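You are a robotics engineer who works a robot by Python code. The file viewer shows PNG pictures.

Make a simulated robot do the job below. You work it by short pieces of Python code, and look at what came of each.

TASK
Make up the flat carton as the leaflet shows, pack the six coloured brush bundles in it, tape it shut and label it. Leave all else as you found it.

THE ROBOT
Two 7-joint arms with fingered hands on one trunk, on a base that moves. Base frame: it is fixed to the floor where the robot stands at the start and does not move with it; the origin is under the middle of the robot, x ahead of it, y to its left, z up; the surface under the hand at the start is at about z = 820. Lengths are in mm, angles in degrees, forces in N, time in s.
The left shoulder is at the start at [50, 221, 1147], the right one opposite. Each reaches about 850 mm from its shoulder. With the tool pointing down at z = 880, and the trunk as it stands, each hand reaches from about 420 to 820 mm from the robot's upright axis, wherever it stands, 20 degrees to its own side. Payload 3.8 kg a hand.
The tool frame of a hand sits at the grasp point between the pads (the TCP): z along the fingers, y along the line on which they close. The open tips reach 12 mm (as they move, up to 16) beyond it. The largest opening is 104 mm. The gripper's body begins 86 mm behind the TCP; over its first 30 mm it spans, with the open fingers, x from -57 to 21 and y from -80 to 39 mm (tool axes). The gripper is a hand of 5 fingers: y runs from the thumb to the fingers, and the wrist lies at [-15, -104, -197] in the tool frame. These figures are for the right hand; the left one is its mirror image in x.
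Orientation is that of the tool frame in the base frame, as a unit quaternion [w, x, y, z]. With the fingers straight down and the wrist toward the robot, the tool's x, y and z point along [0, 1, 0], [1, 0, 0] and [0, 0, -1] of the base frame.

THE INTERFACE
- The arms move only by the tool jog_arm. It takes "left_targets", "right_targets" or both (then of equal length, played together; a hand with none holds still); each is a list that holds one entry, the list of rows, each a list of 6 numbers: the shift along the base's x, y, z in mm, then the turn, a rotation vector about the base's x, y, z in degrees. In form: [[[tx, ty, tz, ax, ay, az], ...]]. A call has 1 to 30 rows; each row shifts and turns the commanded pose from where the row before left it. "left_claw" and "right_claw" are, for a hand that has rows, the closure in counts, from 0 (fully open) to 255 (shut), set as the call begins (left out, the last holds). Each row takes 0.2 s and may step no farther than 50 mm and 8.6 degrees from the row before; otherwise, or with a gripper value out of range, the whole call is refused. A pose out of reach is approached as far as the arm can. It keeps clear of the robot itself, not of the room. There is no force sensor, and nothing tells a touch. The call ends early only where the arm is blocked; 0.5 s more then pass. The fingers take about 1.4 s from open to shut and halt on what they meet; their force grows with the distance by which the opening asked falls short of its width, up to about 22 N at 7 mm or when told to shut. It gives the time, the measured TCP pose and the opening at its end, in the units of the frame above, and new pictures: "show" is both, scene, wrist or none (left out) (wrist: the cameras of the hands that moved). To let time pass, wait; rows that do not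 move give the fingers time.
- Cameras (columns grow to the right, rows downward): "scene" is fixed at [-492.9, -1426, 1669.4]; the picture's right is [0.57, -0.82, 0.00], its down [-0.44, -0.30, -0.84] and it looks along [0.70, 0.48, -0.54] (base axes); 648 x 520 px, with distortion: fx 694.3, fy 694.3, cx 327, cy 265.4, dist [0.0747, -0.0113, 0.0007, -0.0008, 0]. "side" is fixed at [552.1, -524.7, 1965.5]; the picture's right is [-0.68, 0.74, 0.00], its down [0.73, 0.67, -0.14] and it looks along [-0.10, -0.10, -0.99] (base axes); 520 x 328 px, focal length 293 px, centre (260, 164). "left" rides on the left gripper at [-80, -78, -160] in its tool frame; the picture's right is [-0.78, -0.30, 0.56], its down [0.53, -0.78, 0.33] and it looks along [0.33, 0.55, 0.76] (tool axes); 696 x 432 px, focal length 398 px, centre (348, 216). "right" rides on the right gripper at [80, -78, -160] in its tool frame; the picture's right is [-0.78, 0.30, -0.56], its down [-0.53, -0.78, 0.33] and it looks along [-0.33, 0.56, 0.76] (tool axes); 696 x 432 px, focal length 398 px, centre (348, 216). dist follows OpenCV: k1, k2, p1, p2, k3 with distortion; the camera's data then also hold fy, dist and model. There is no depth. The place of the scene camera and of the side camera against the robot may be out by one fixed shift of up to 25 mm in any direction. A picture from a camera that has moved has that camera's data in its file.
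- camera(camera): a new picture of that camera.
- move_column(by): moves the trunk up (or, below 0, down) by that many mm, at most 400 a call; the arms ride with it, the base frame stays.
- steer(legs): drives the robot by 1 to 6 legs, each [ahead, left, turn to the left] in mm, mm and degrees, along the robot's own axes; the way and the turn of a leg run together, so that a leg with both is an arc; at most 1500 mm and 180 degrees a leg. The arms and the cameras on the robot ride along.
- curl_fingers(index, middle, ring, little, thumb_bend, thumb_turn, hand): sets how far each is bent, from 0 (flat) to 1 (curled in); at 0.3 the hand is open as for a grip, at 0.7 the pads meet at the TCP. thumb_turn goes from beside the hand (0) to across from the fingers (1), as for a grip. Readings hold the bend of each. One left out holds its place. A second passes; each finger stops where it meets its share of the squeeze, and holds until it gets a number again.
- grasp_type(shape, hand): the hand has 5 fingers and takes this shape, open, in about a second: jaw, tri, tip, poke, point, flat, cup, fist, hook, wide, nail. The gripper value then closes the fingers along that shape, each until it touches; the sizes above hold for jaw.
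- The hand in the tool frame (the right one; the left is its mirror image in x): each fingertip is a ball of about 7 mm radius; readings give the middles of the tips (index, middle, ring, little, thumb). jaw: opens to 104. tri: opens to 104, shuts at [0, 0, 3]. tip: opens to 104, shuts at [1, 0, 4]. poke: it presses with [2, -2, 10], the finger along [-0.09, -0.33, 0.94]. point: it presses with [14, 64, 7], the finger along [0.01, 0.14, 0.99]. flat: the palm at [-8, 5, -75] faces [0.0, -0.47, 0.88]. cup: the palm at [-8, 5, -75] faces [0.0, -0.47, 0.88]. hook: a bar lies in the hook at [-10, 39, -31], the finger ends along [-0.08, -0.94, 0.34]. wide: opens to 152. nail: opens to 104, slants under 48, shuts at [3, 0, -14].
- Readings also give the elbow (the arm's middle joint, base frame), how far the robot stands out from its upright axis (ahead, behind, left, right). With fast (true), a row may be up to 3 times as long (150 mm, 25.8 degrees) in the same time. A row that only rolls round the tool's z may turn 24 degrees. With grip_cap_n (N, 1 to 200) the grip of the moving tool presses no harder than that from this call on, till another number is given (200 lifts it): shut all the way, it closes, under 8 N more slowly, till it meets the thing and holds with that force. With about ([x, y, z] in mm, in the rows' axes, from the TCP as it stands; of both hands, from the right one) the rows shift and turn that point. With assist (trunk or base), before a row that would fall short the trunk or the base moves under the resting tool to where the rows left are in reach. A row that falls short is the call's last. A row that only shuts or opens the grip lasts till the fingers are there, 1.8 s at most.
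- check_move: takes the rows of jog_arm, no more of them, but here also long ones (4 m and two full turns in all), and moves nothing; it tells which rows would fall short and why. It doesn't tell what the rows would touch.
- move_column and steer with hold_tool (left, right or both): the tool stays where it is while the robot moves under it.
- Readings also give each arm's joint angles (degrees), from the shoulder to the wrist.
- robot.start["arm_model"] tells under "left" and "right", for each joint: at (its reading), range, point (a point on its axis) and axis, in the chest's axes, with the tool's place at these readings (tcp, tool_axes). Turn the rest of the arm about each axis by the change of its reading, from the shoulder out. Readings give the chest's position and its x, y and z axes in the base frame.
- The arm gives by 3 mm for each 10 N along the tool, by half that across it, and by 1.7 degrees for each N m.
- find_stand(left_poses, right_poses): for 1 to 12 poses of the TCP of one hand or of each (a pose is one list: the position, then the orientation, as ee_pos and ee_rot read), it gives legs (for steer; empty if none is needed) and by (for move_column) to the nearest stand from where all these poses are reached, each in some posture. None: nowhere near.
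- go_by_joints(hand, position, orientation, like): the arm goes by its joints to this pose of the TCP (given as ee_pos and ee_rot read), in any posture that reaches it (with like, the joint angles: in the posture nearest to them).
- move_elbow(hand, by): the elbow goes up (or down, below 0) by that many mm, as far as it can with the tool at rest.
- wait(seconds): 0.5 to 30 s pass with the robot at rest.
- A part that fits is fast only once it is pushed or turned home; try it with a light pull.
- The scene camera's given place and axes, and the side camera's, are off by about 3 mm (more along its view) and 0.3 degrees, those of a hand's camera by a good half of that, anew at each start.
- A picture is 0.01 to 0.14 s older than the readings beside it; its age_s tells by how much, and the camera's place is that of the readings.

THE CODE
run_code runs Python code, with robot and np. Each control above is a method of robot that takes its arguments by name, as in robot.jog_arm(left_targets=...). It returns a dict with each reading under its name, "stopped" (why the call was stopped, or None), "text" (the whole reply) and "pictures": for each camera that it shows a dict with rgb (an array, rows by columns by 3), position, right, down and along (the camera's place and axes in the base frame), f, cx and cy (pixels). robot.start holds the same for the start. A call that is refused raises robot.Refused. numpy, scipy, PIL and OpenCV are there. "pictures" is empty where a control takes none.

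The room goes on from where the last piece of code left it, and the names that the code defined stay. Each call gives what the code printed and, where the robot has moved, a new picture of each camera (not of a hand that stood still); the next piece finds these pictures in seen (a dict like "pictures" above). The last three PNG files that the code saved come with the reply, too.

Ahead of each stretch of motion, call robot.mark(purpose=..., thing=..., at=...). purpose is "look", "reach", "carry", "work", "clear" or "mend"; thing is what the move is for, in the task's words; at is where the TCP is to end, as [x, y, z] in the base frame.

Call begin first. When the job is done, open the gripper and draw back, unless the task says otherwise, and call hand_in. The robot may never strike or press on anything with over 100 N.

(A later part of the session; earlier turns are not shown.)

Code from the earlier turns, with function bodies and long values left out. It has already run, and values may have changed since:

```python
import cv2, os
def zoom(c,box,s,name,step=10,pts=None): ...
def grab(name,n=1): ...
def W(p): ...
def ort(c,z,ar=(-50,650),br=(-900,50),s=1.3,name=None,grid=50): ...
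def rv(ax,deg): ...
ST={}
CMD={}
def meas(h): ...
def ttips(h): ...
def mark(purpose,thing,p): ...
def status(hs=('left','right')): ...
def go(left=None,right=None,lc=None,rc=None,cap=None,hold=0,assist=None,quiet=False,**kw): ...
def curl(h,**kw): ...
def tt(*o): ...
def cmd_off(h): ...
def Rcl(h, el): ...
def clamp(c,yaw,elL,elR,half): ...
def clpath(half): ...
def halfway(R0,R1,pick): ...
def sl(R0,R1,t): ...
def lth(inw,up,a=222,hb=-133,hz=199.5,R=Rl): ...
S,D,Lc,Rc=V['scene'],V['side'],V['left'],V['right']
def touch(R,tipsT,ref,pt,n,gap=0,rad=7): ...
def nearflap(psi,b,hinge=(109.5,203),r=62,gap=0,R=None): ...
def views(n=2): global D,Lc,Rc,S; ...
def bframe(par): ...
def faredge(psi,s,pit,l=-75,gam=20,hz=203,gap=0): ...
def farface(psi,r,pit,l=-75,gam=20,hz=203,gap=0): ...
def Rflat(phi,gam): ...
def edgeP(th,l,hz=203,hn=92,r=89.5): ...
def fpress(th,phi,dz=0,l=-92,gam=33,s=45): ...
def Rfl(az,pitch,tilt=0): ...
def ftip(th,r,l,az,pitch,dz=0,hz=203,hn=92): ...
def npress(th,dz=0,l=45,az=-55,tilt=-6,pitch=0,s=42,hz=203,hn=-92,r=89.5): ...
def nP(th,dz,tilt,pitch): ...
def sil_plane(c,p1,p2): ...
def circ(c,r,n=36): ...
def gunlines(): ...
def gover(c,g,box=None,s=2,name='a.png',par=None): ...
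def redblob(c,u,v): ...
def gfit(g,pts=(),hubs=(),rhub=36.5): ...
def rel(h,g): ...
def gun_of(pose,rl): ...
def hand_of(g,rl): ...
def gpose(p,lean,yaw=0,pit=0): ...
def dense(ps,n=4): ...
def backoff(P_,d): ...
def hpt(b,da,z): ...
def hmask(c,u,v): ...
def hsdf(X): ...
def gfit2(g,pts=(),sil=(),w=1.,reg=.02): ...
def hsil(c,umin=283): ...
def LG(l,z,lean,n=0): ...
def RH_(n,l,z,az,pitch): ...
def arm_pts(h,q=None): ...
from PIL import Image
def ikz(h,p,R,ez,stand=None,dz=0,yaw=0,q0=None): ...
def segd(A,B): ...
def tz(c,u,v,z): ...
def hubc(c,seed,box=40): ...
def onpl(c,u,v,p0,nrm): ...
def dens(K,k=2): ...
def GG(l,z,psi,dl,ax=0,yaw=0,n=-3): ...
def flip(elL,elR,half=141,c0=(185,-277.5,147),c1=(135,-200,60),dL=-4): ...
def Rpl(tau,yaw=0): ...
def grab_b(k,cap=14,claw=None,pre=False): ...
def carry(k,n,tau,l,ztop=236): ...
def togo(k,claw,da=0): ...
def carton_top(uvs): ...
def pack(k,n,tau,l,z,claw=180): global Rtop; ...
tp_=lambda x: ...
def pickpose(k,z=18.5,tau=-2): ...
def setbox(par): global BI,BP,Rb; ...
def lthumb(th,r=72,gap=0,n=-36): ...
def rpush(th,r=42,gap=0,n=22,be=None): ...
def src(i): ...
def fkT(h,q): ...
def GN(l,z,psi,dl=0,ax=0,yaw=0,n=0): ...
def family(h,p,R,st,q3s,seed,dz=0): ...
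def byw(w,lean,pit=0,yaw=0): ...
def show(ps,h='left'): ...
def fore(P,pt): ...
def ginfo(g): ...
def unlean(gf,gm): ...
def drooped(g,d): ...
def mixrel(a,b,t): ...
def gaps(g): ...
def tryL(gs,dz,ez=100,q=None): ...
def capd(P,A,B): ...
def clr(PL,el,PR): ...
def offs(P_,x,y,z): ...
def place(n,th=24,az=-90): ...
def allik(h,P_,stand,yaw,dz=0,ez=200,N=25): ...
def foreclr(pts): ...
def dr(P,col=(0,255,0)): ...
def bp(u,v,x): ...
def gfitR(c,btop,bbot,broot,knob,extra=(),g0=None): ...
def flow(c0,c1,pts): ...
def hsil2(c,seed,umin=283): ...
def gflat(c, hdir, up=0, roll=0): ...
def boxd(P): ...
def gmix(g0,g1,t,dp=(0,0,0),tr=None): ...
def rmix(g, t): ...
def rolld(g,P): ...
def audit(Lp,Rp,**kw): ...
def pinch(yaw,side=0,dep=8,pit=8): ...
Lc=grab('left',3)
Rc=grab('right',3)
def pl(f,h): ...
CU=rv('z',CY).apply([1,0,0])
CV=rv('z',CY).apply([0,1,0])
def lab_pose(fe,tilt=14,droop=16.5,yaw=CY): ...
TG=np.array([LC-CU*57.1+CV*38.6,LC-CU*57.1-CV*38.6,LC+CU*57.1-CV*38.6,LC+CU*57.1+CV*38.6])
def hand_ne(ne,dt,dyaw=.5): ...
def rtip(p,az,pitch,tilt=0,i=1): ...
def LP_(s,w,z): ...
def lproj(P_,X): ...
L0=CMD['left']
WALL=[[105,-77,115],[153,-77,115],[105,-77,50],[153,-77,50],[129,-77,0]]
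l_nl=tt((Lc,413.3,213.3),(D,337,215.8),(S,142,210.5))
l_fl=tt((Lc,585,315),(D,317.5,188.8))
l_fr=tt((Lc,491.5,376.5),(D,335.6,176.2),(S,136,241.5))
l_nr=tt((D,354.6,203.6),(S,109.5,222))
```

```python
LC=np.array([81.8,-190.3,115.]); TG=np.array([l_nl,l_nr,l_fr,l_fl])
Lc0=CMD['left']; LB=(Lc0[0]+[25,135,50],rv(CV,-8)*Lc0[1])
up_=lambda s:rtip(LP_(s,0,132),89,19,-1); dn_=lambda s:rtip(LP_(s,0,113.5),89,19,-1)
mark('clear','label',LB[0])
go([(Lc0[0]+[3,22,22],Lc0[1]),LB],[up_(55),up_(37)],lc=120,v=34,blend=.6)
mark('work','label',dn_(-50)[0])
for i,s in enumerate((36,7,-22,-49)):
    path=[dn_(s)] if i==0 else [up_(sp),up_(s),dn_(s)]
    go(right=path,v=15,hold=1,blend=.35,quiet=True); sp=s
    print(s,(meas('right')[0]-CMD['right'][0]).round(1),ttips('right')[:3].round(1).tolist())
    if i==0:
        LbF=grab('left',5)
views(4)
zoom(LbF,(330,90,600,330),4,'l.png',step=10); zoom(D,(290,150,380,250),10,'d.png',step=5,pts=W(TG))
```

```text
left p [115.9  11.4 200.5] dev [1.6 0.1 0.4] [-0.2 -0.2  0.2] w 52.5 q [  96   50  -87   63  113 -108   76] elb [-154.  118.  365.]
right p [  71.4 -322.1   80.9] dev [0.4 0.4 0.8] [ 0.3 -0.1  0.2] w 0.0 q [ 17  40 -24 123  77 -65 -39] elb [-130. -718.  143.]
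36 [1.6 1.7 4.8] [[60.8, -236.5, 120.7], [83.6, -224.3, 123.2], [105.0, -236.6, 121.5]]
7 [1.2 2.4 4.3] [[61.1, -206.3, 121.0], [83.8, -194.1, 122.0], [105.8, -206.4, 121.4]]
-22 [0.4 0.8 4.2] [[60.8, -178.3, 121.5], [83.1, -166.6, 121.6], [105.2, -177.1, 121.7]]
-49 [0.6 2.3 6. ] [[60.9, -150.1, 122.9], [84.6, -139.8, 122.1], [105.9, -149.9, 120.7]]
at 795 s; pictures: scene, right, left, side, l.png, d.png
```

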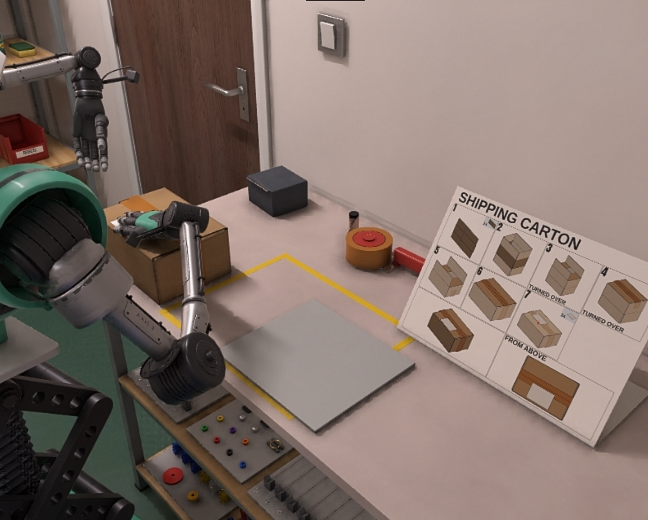

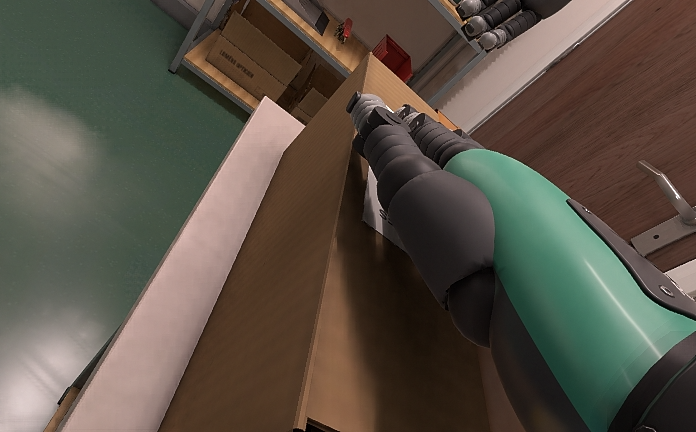

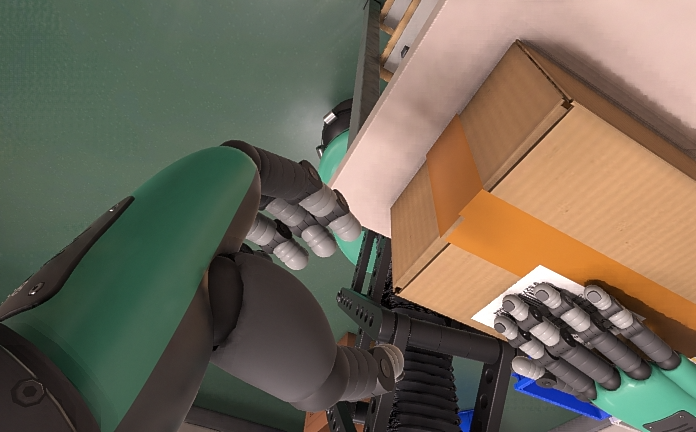

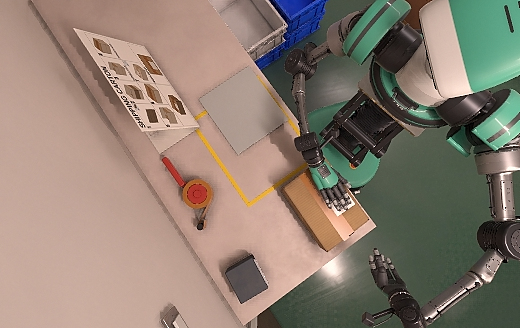

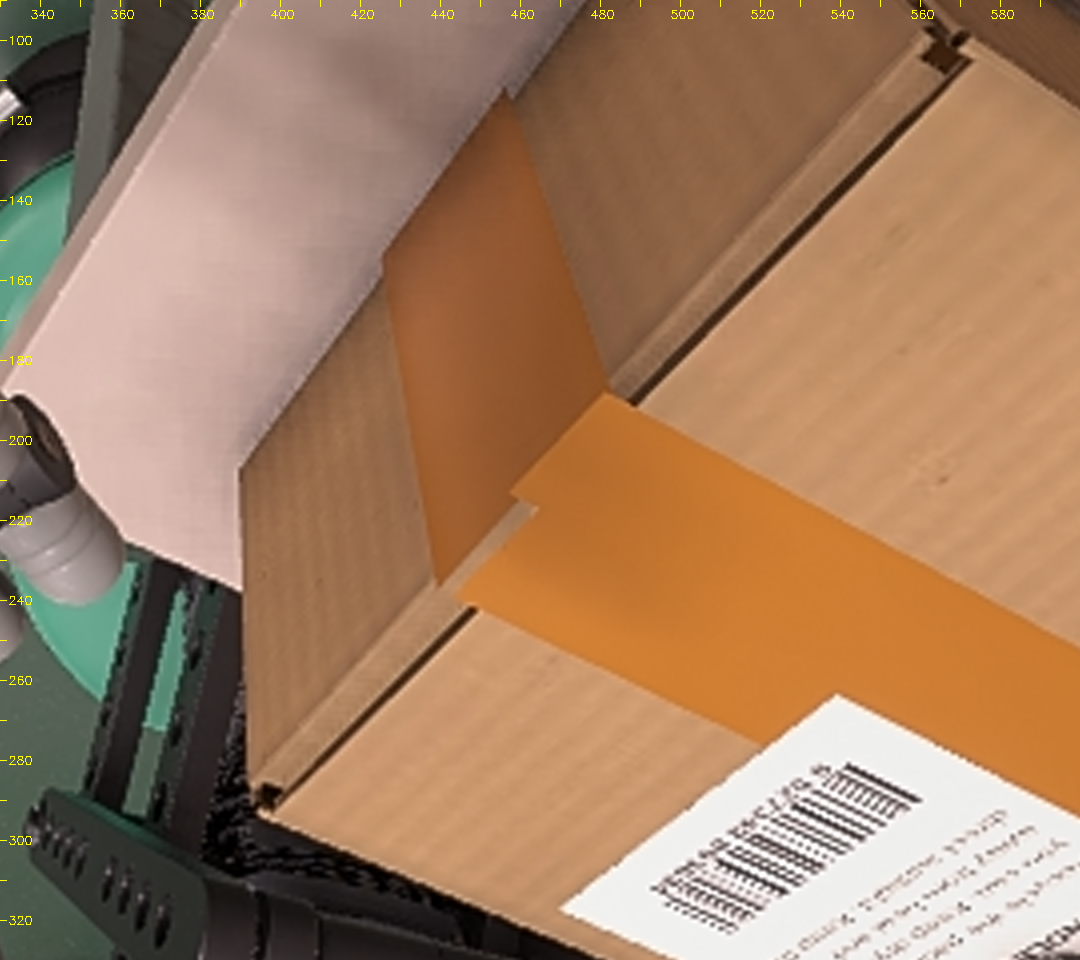

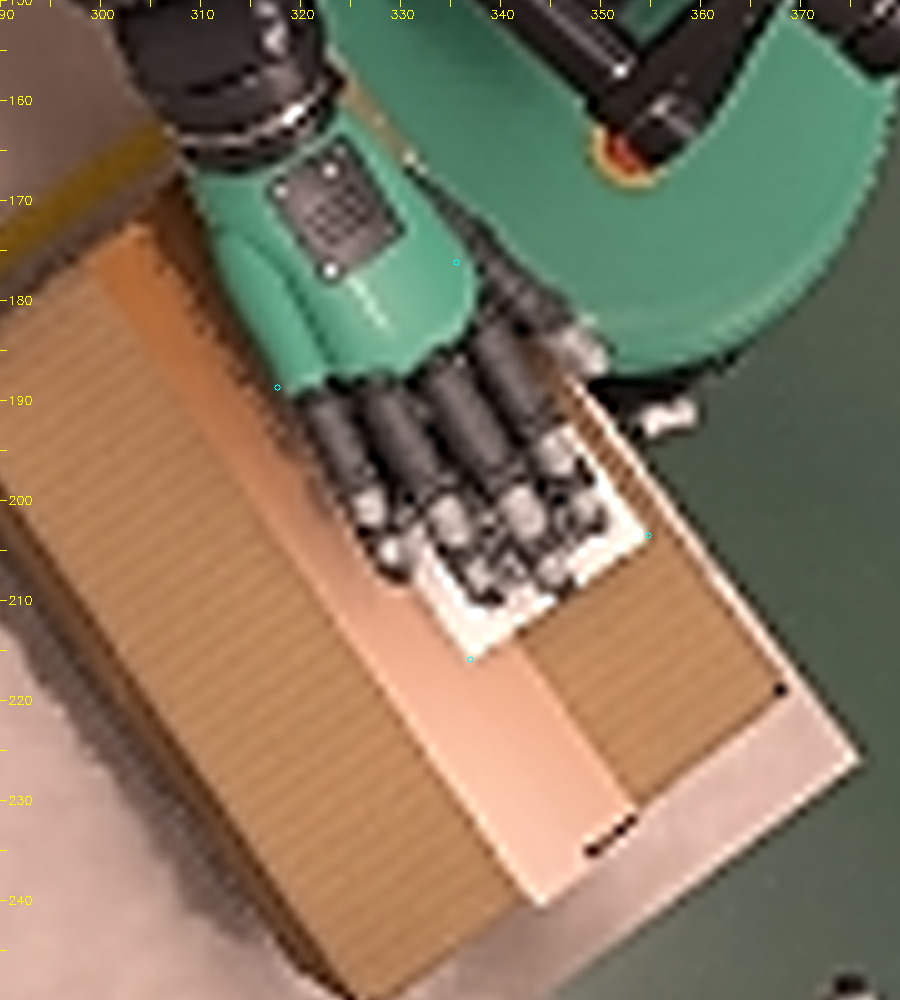

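```python
R0=CMD['right']; L0=CMD['left']
RE=rtip([70,-370,235],85,30); LE_=(L0[0]+[-15,25,45],L0[1])
mark('clear','carton',RE[0])
go([(L0[0]+[-3,5,10],L0[1]),(L0[0]+[-8,14,26],L0[1]),LE_],[(R0[0]+[0,-3,35],R0[1]),(R0[0]+[0,-70,85],sl(R0[1],RE[1],.5)),RE],lc=0,v=36,blend=.7)
views(6)
zoom(Lc,(380,60,696,432),2.7,'l.png',step=20); zoom(Rc,(150,0,560,330),2.5,'r.png',step=20); ort(D,115,ar=(0,260),br=(-360,-20),s=3,name='d.png')
```

```text
left p [100.3  37.2 244.6] dev [ 0.9  0.9 -0.5] [-0.2 -0.2  0.2] w 97.2 q [ 100   52  -85   63  113 -114   76] elb [-167.  127.  376.]
right p [  55.2 -472.4  204.1] dev [ 3.7 -0.2  1.8] [-0.1  0.   0. ] w 96.0 q [ 12  54  11 134  98 -89 -29] elb [-145. -782.  201.]
at 803 s; pictures: scene, right, left, side, l.png, r.png, d.png
```

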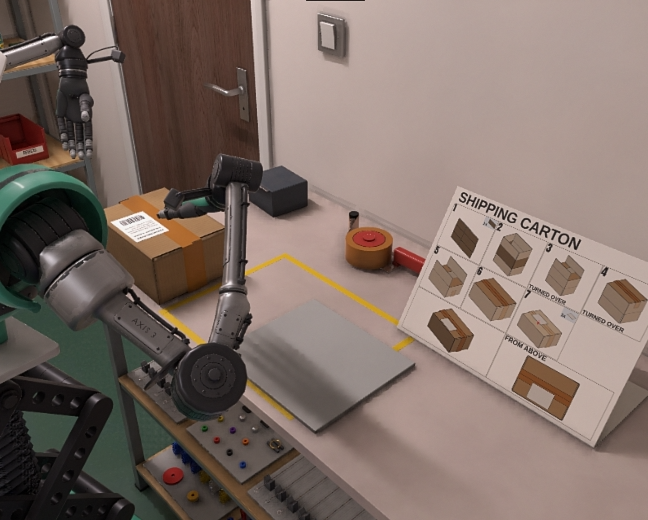

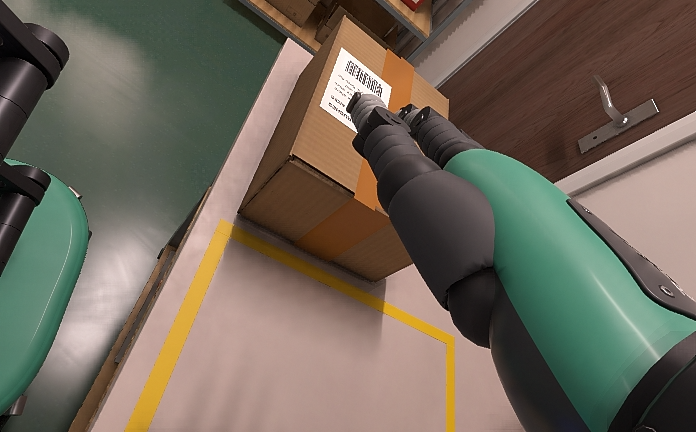

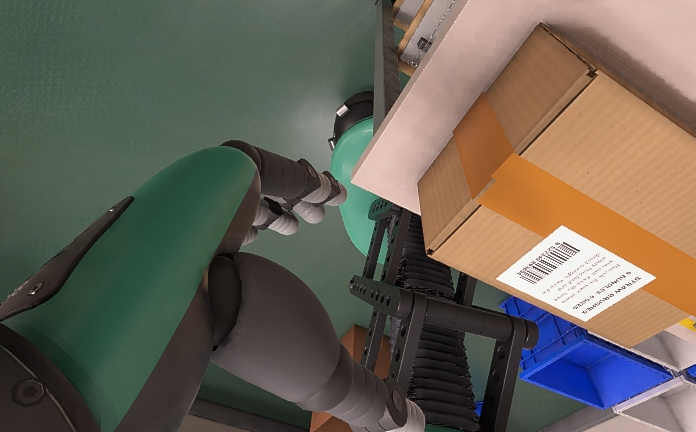

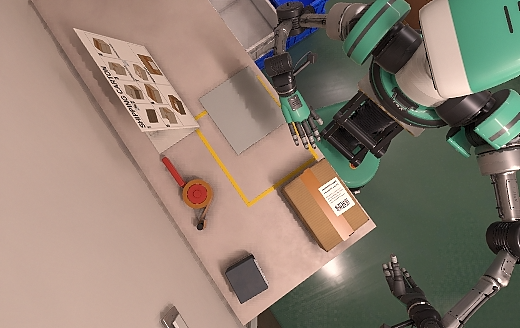

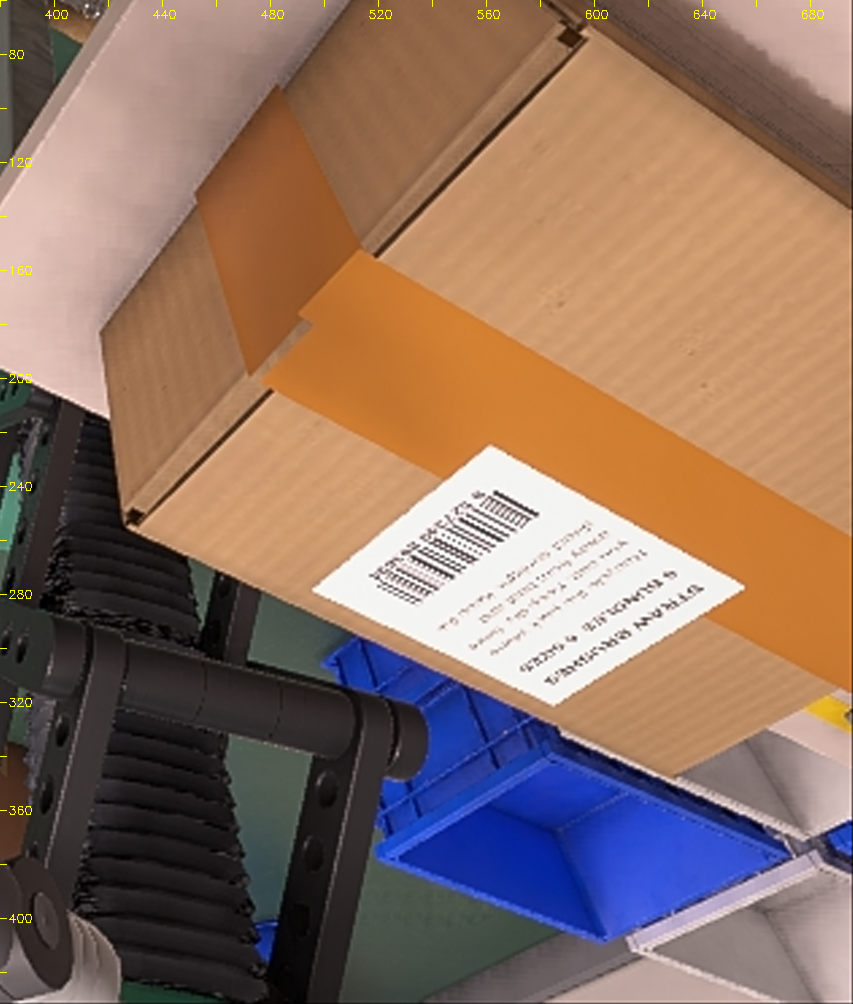

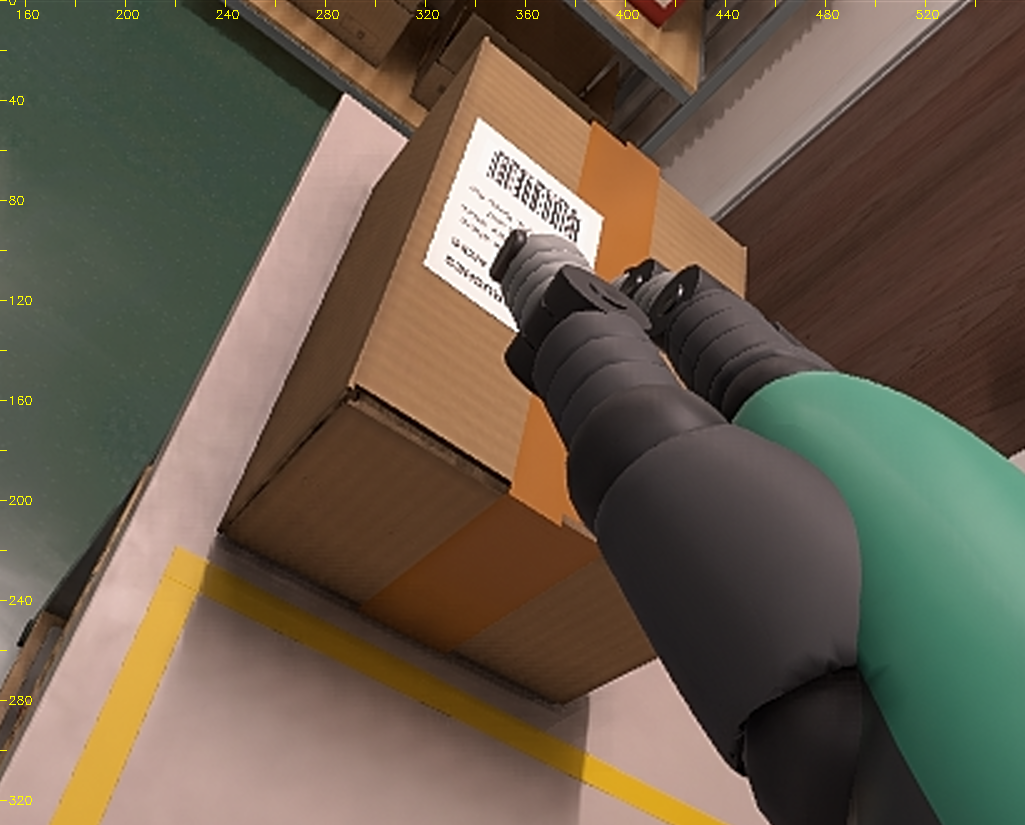

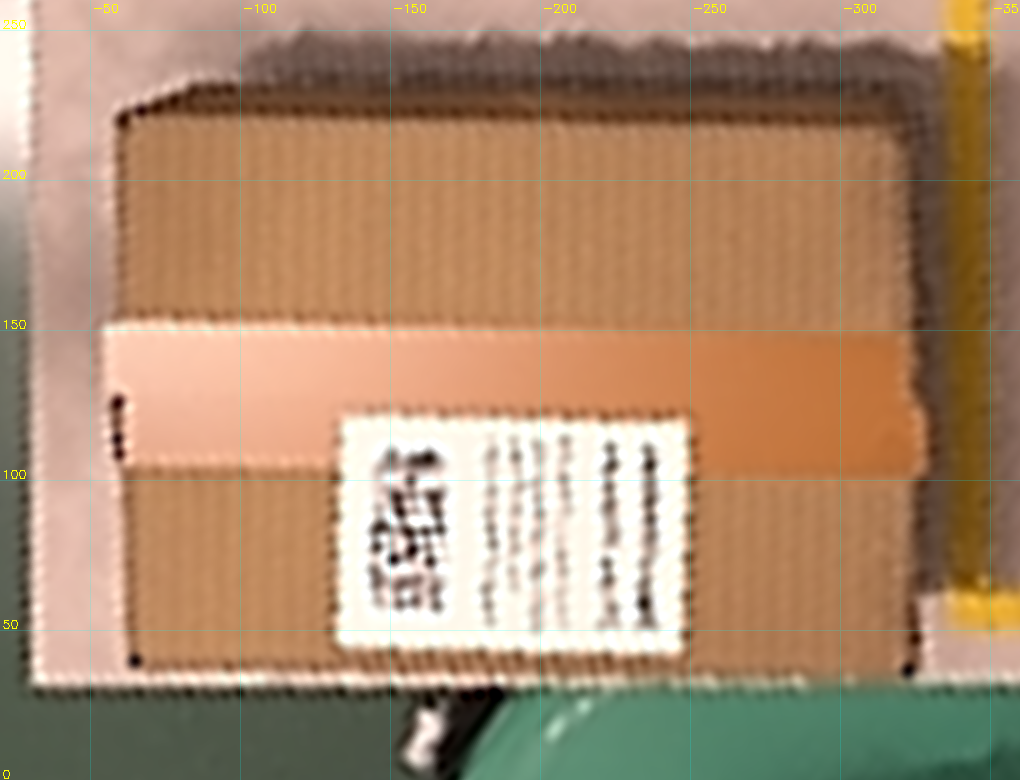

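```python
p0=robot.start['pictures']; print(list(p0))
a=np.hstack([p0['scene']['rgb'],S['rgb']]); Image.fromarray(cv2.resize(a,None,fx=1.2,fy=1.2)).save('a.png')
if 'side' in p0:
    b=np.hstack([p0['side']['rgb'][:,60:400],D['rgb'][:,60:400]]); Image.fromarray(cv2.resize(b,None,fx=2.2,fy=2.2,interpolation=cv2.INTER_CUBIC)).save('b.png')
    Image.fromarray(cv2.resize(cv2.addWeighted(p0['side']['rgb'],.5,D['rgb'],.5,0)[:,60:400],None,fx=3,fy=3,interpolation=cv2.INTER_CUBIC)).save('c.png')
```

```text
['scene', 'right', 'left', 'side']
at 803 s; pictures: a.png, b.png, c.png
```

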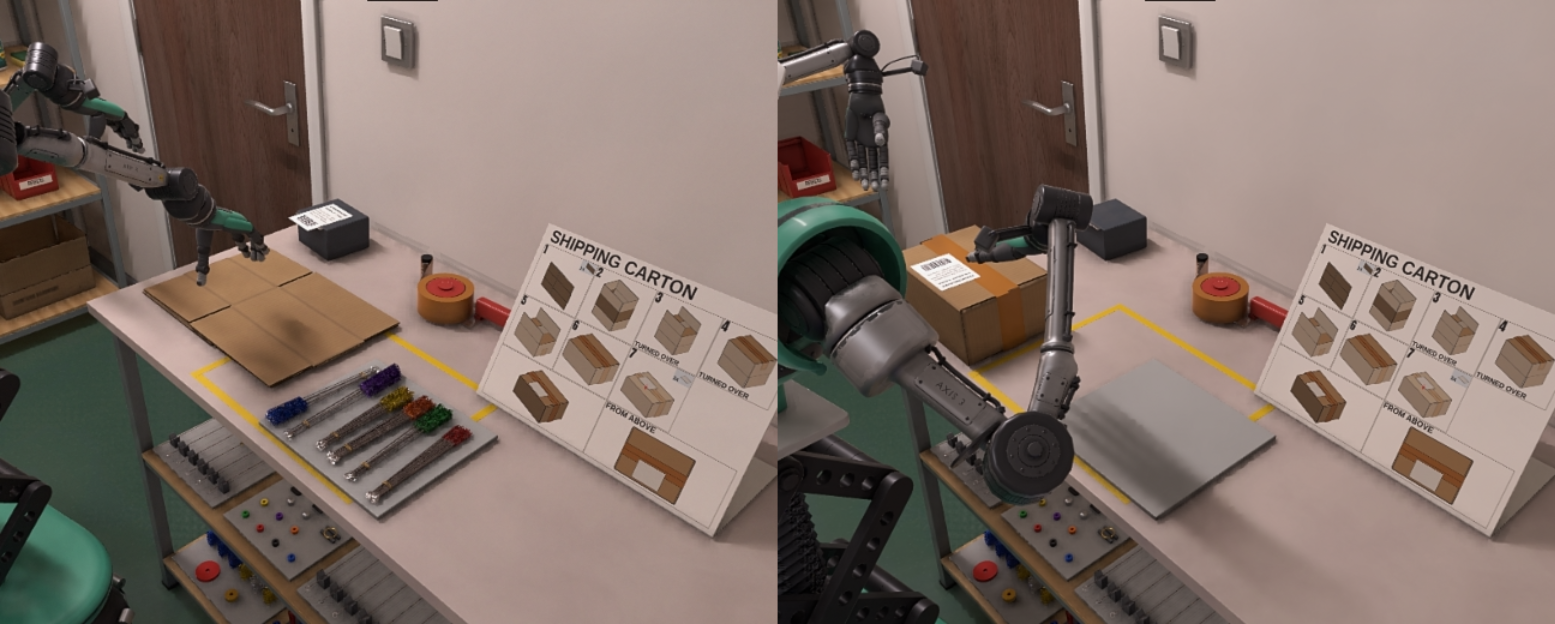

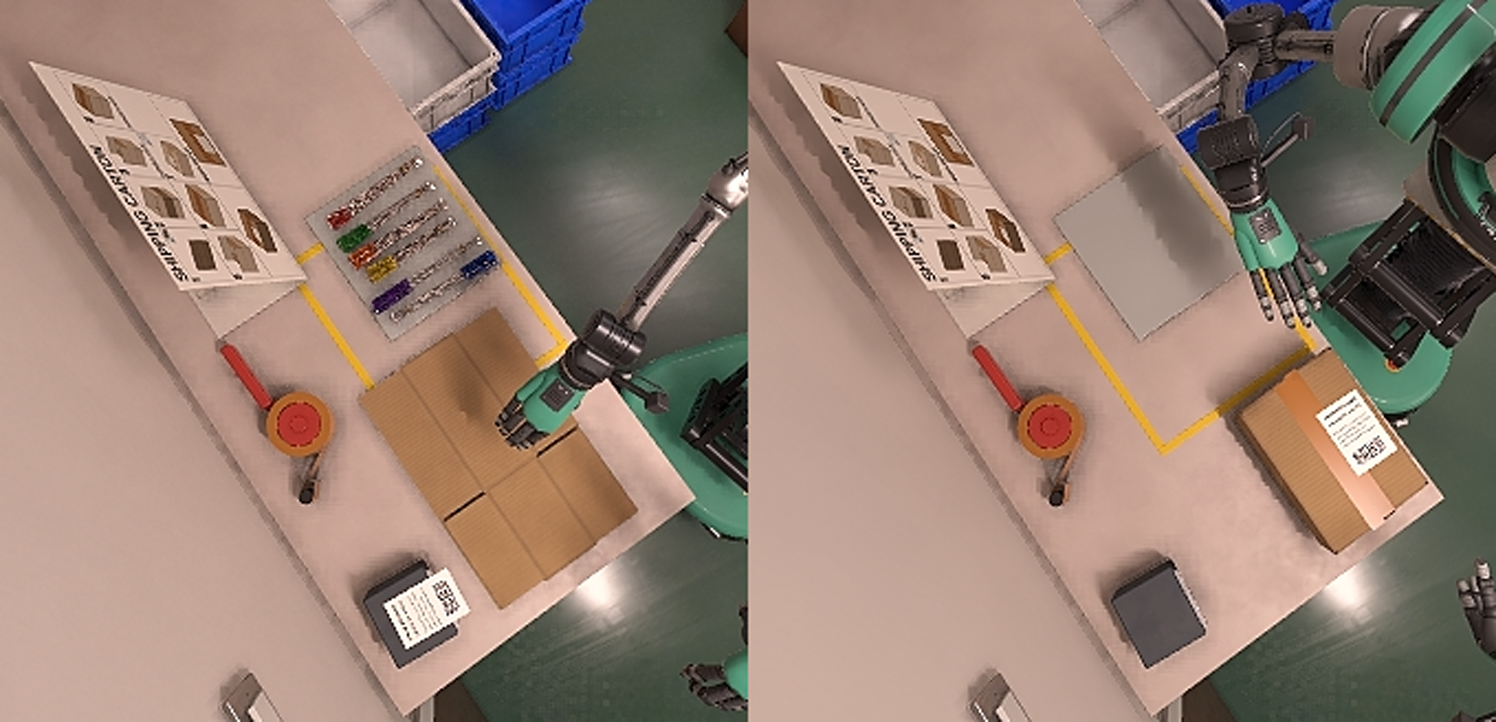

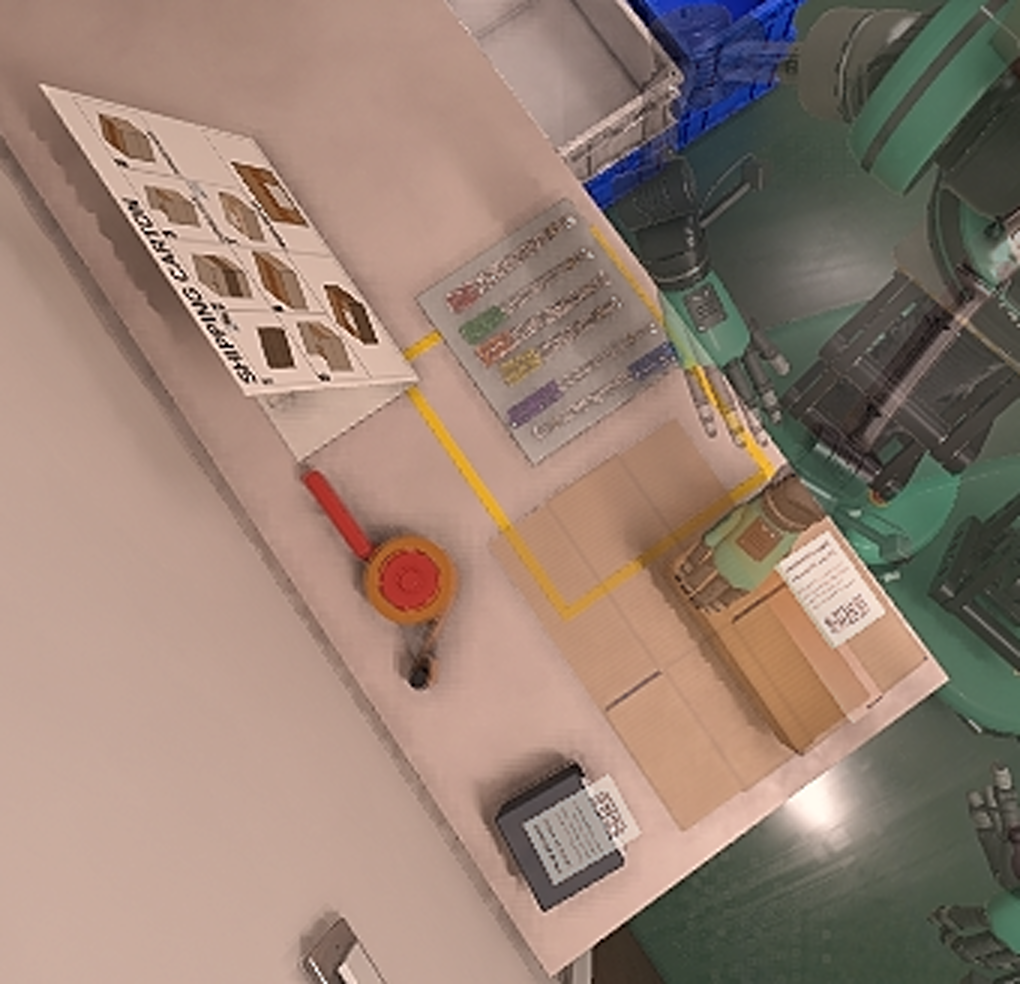

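Request:
hand_in()

```text
Handed in.
```

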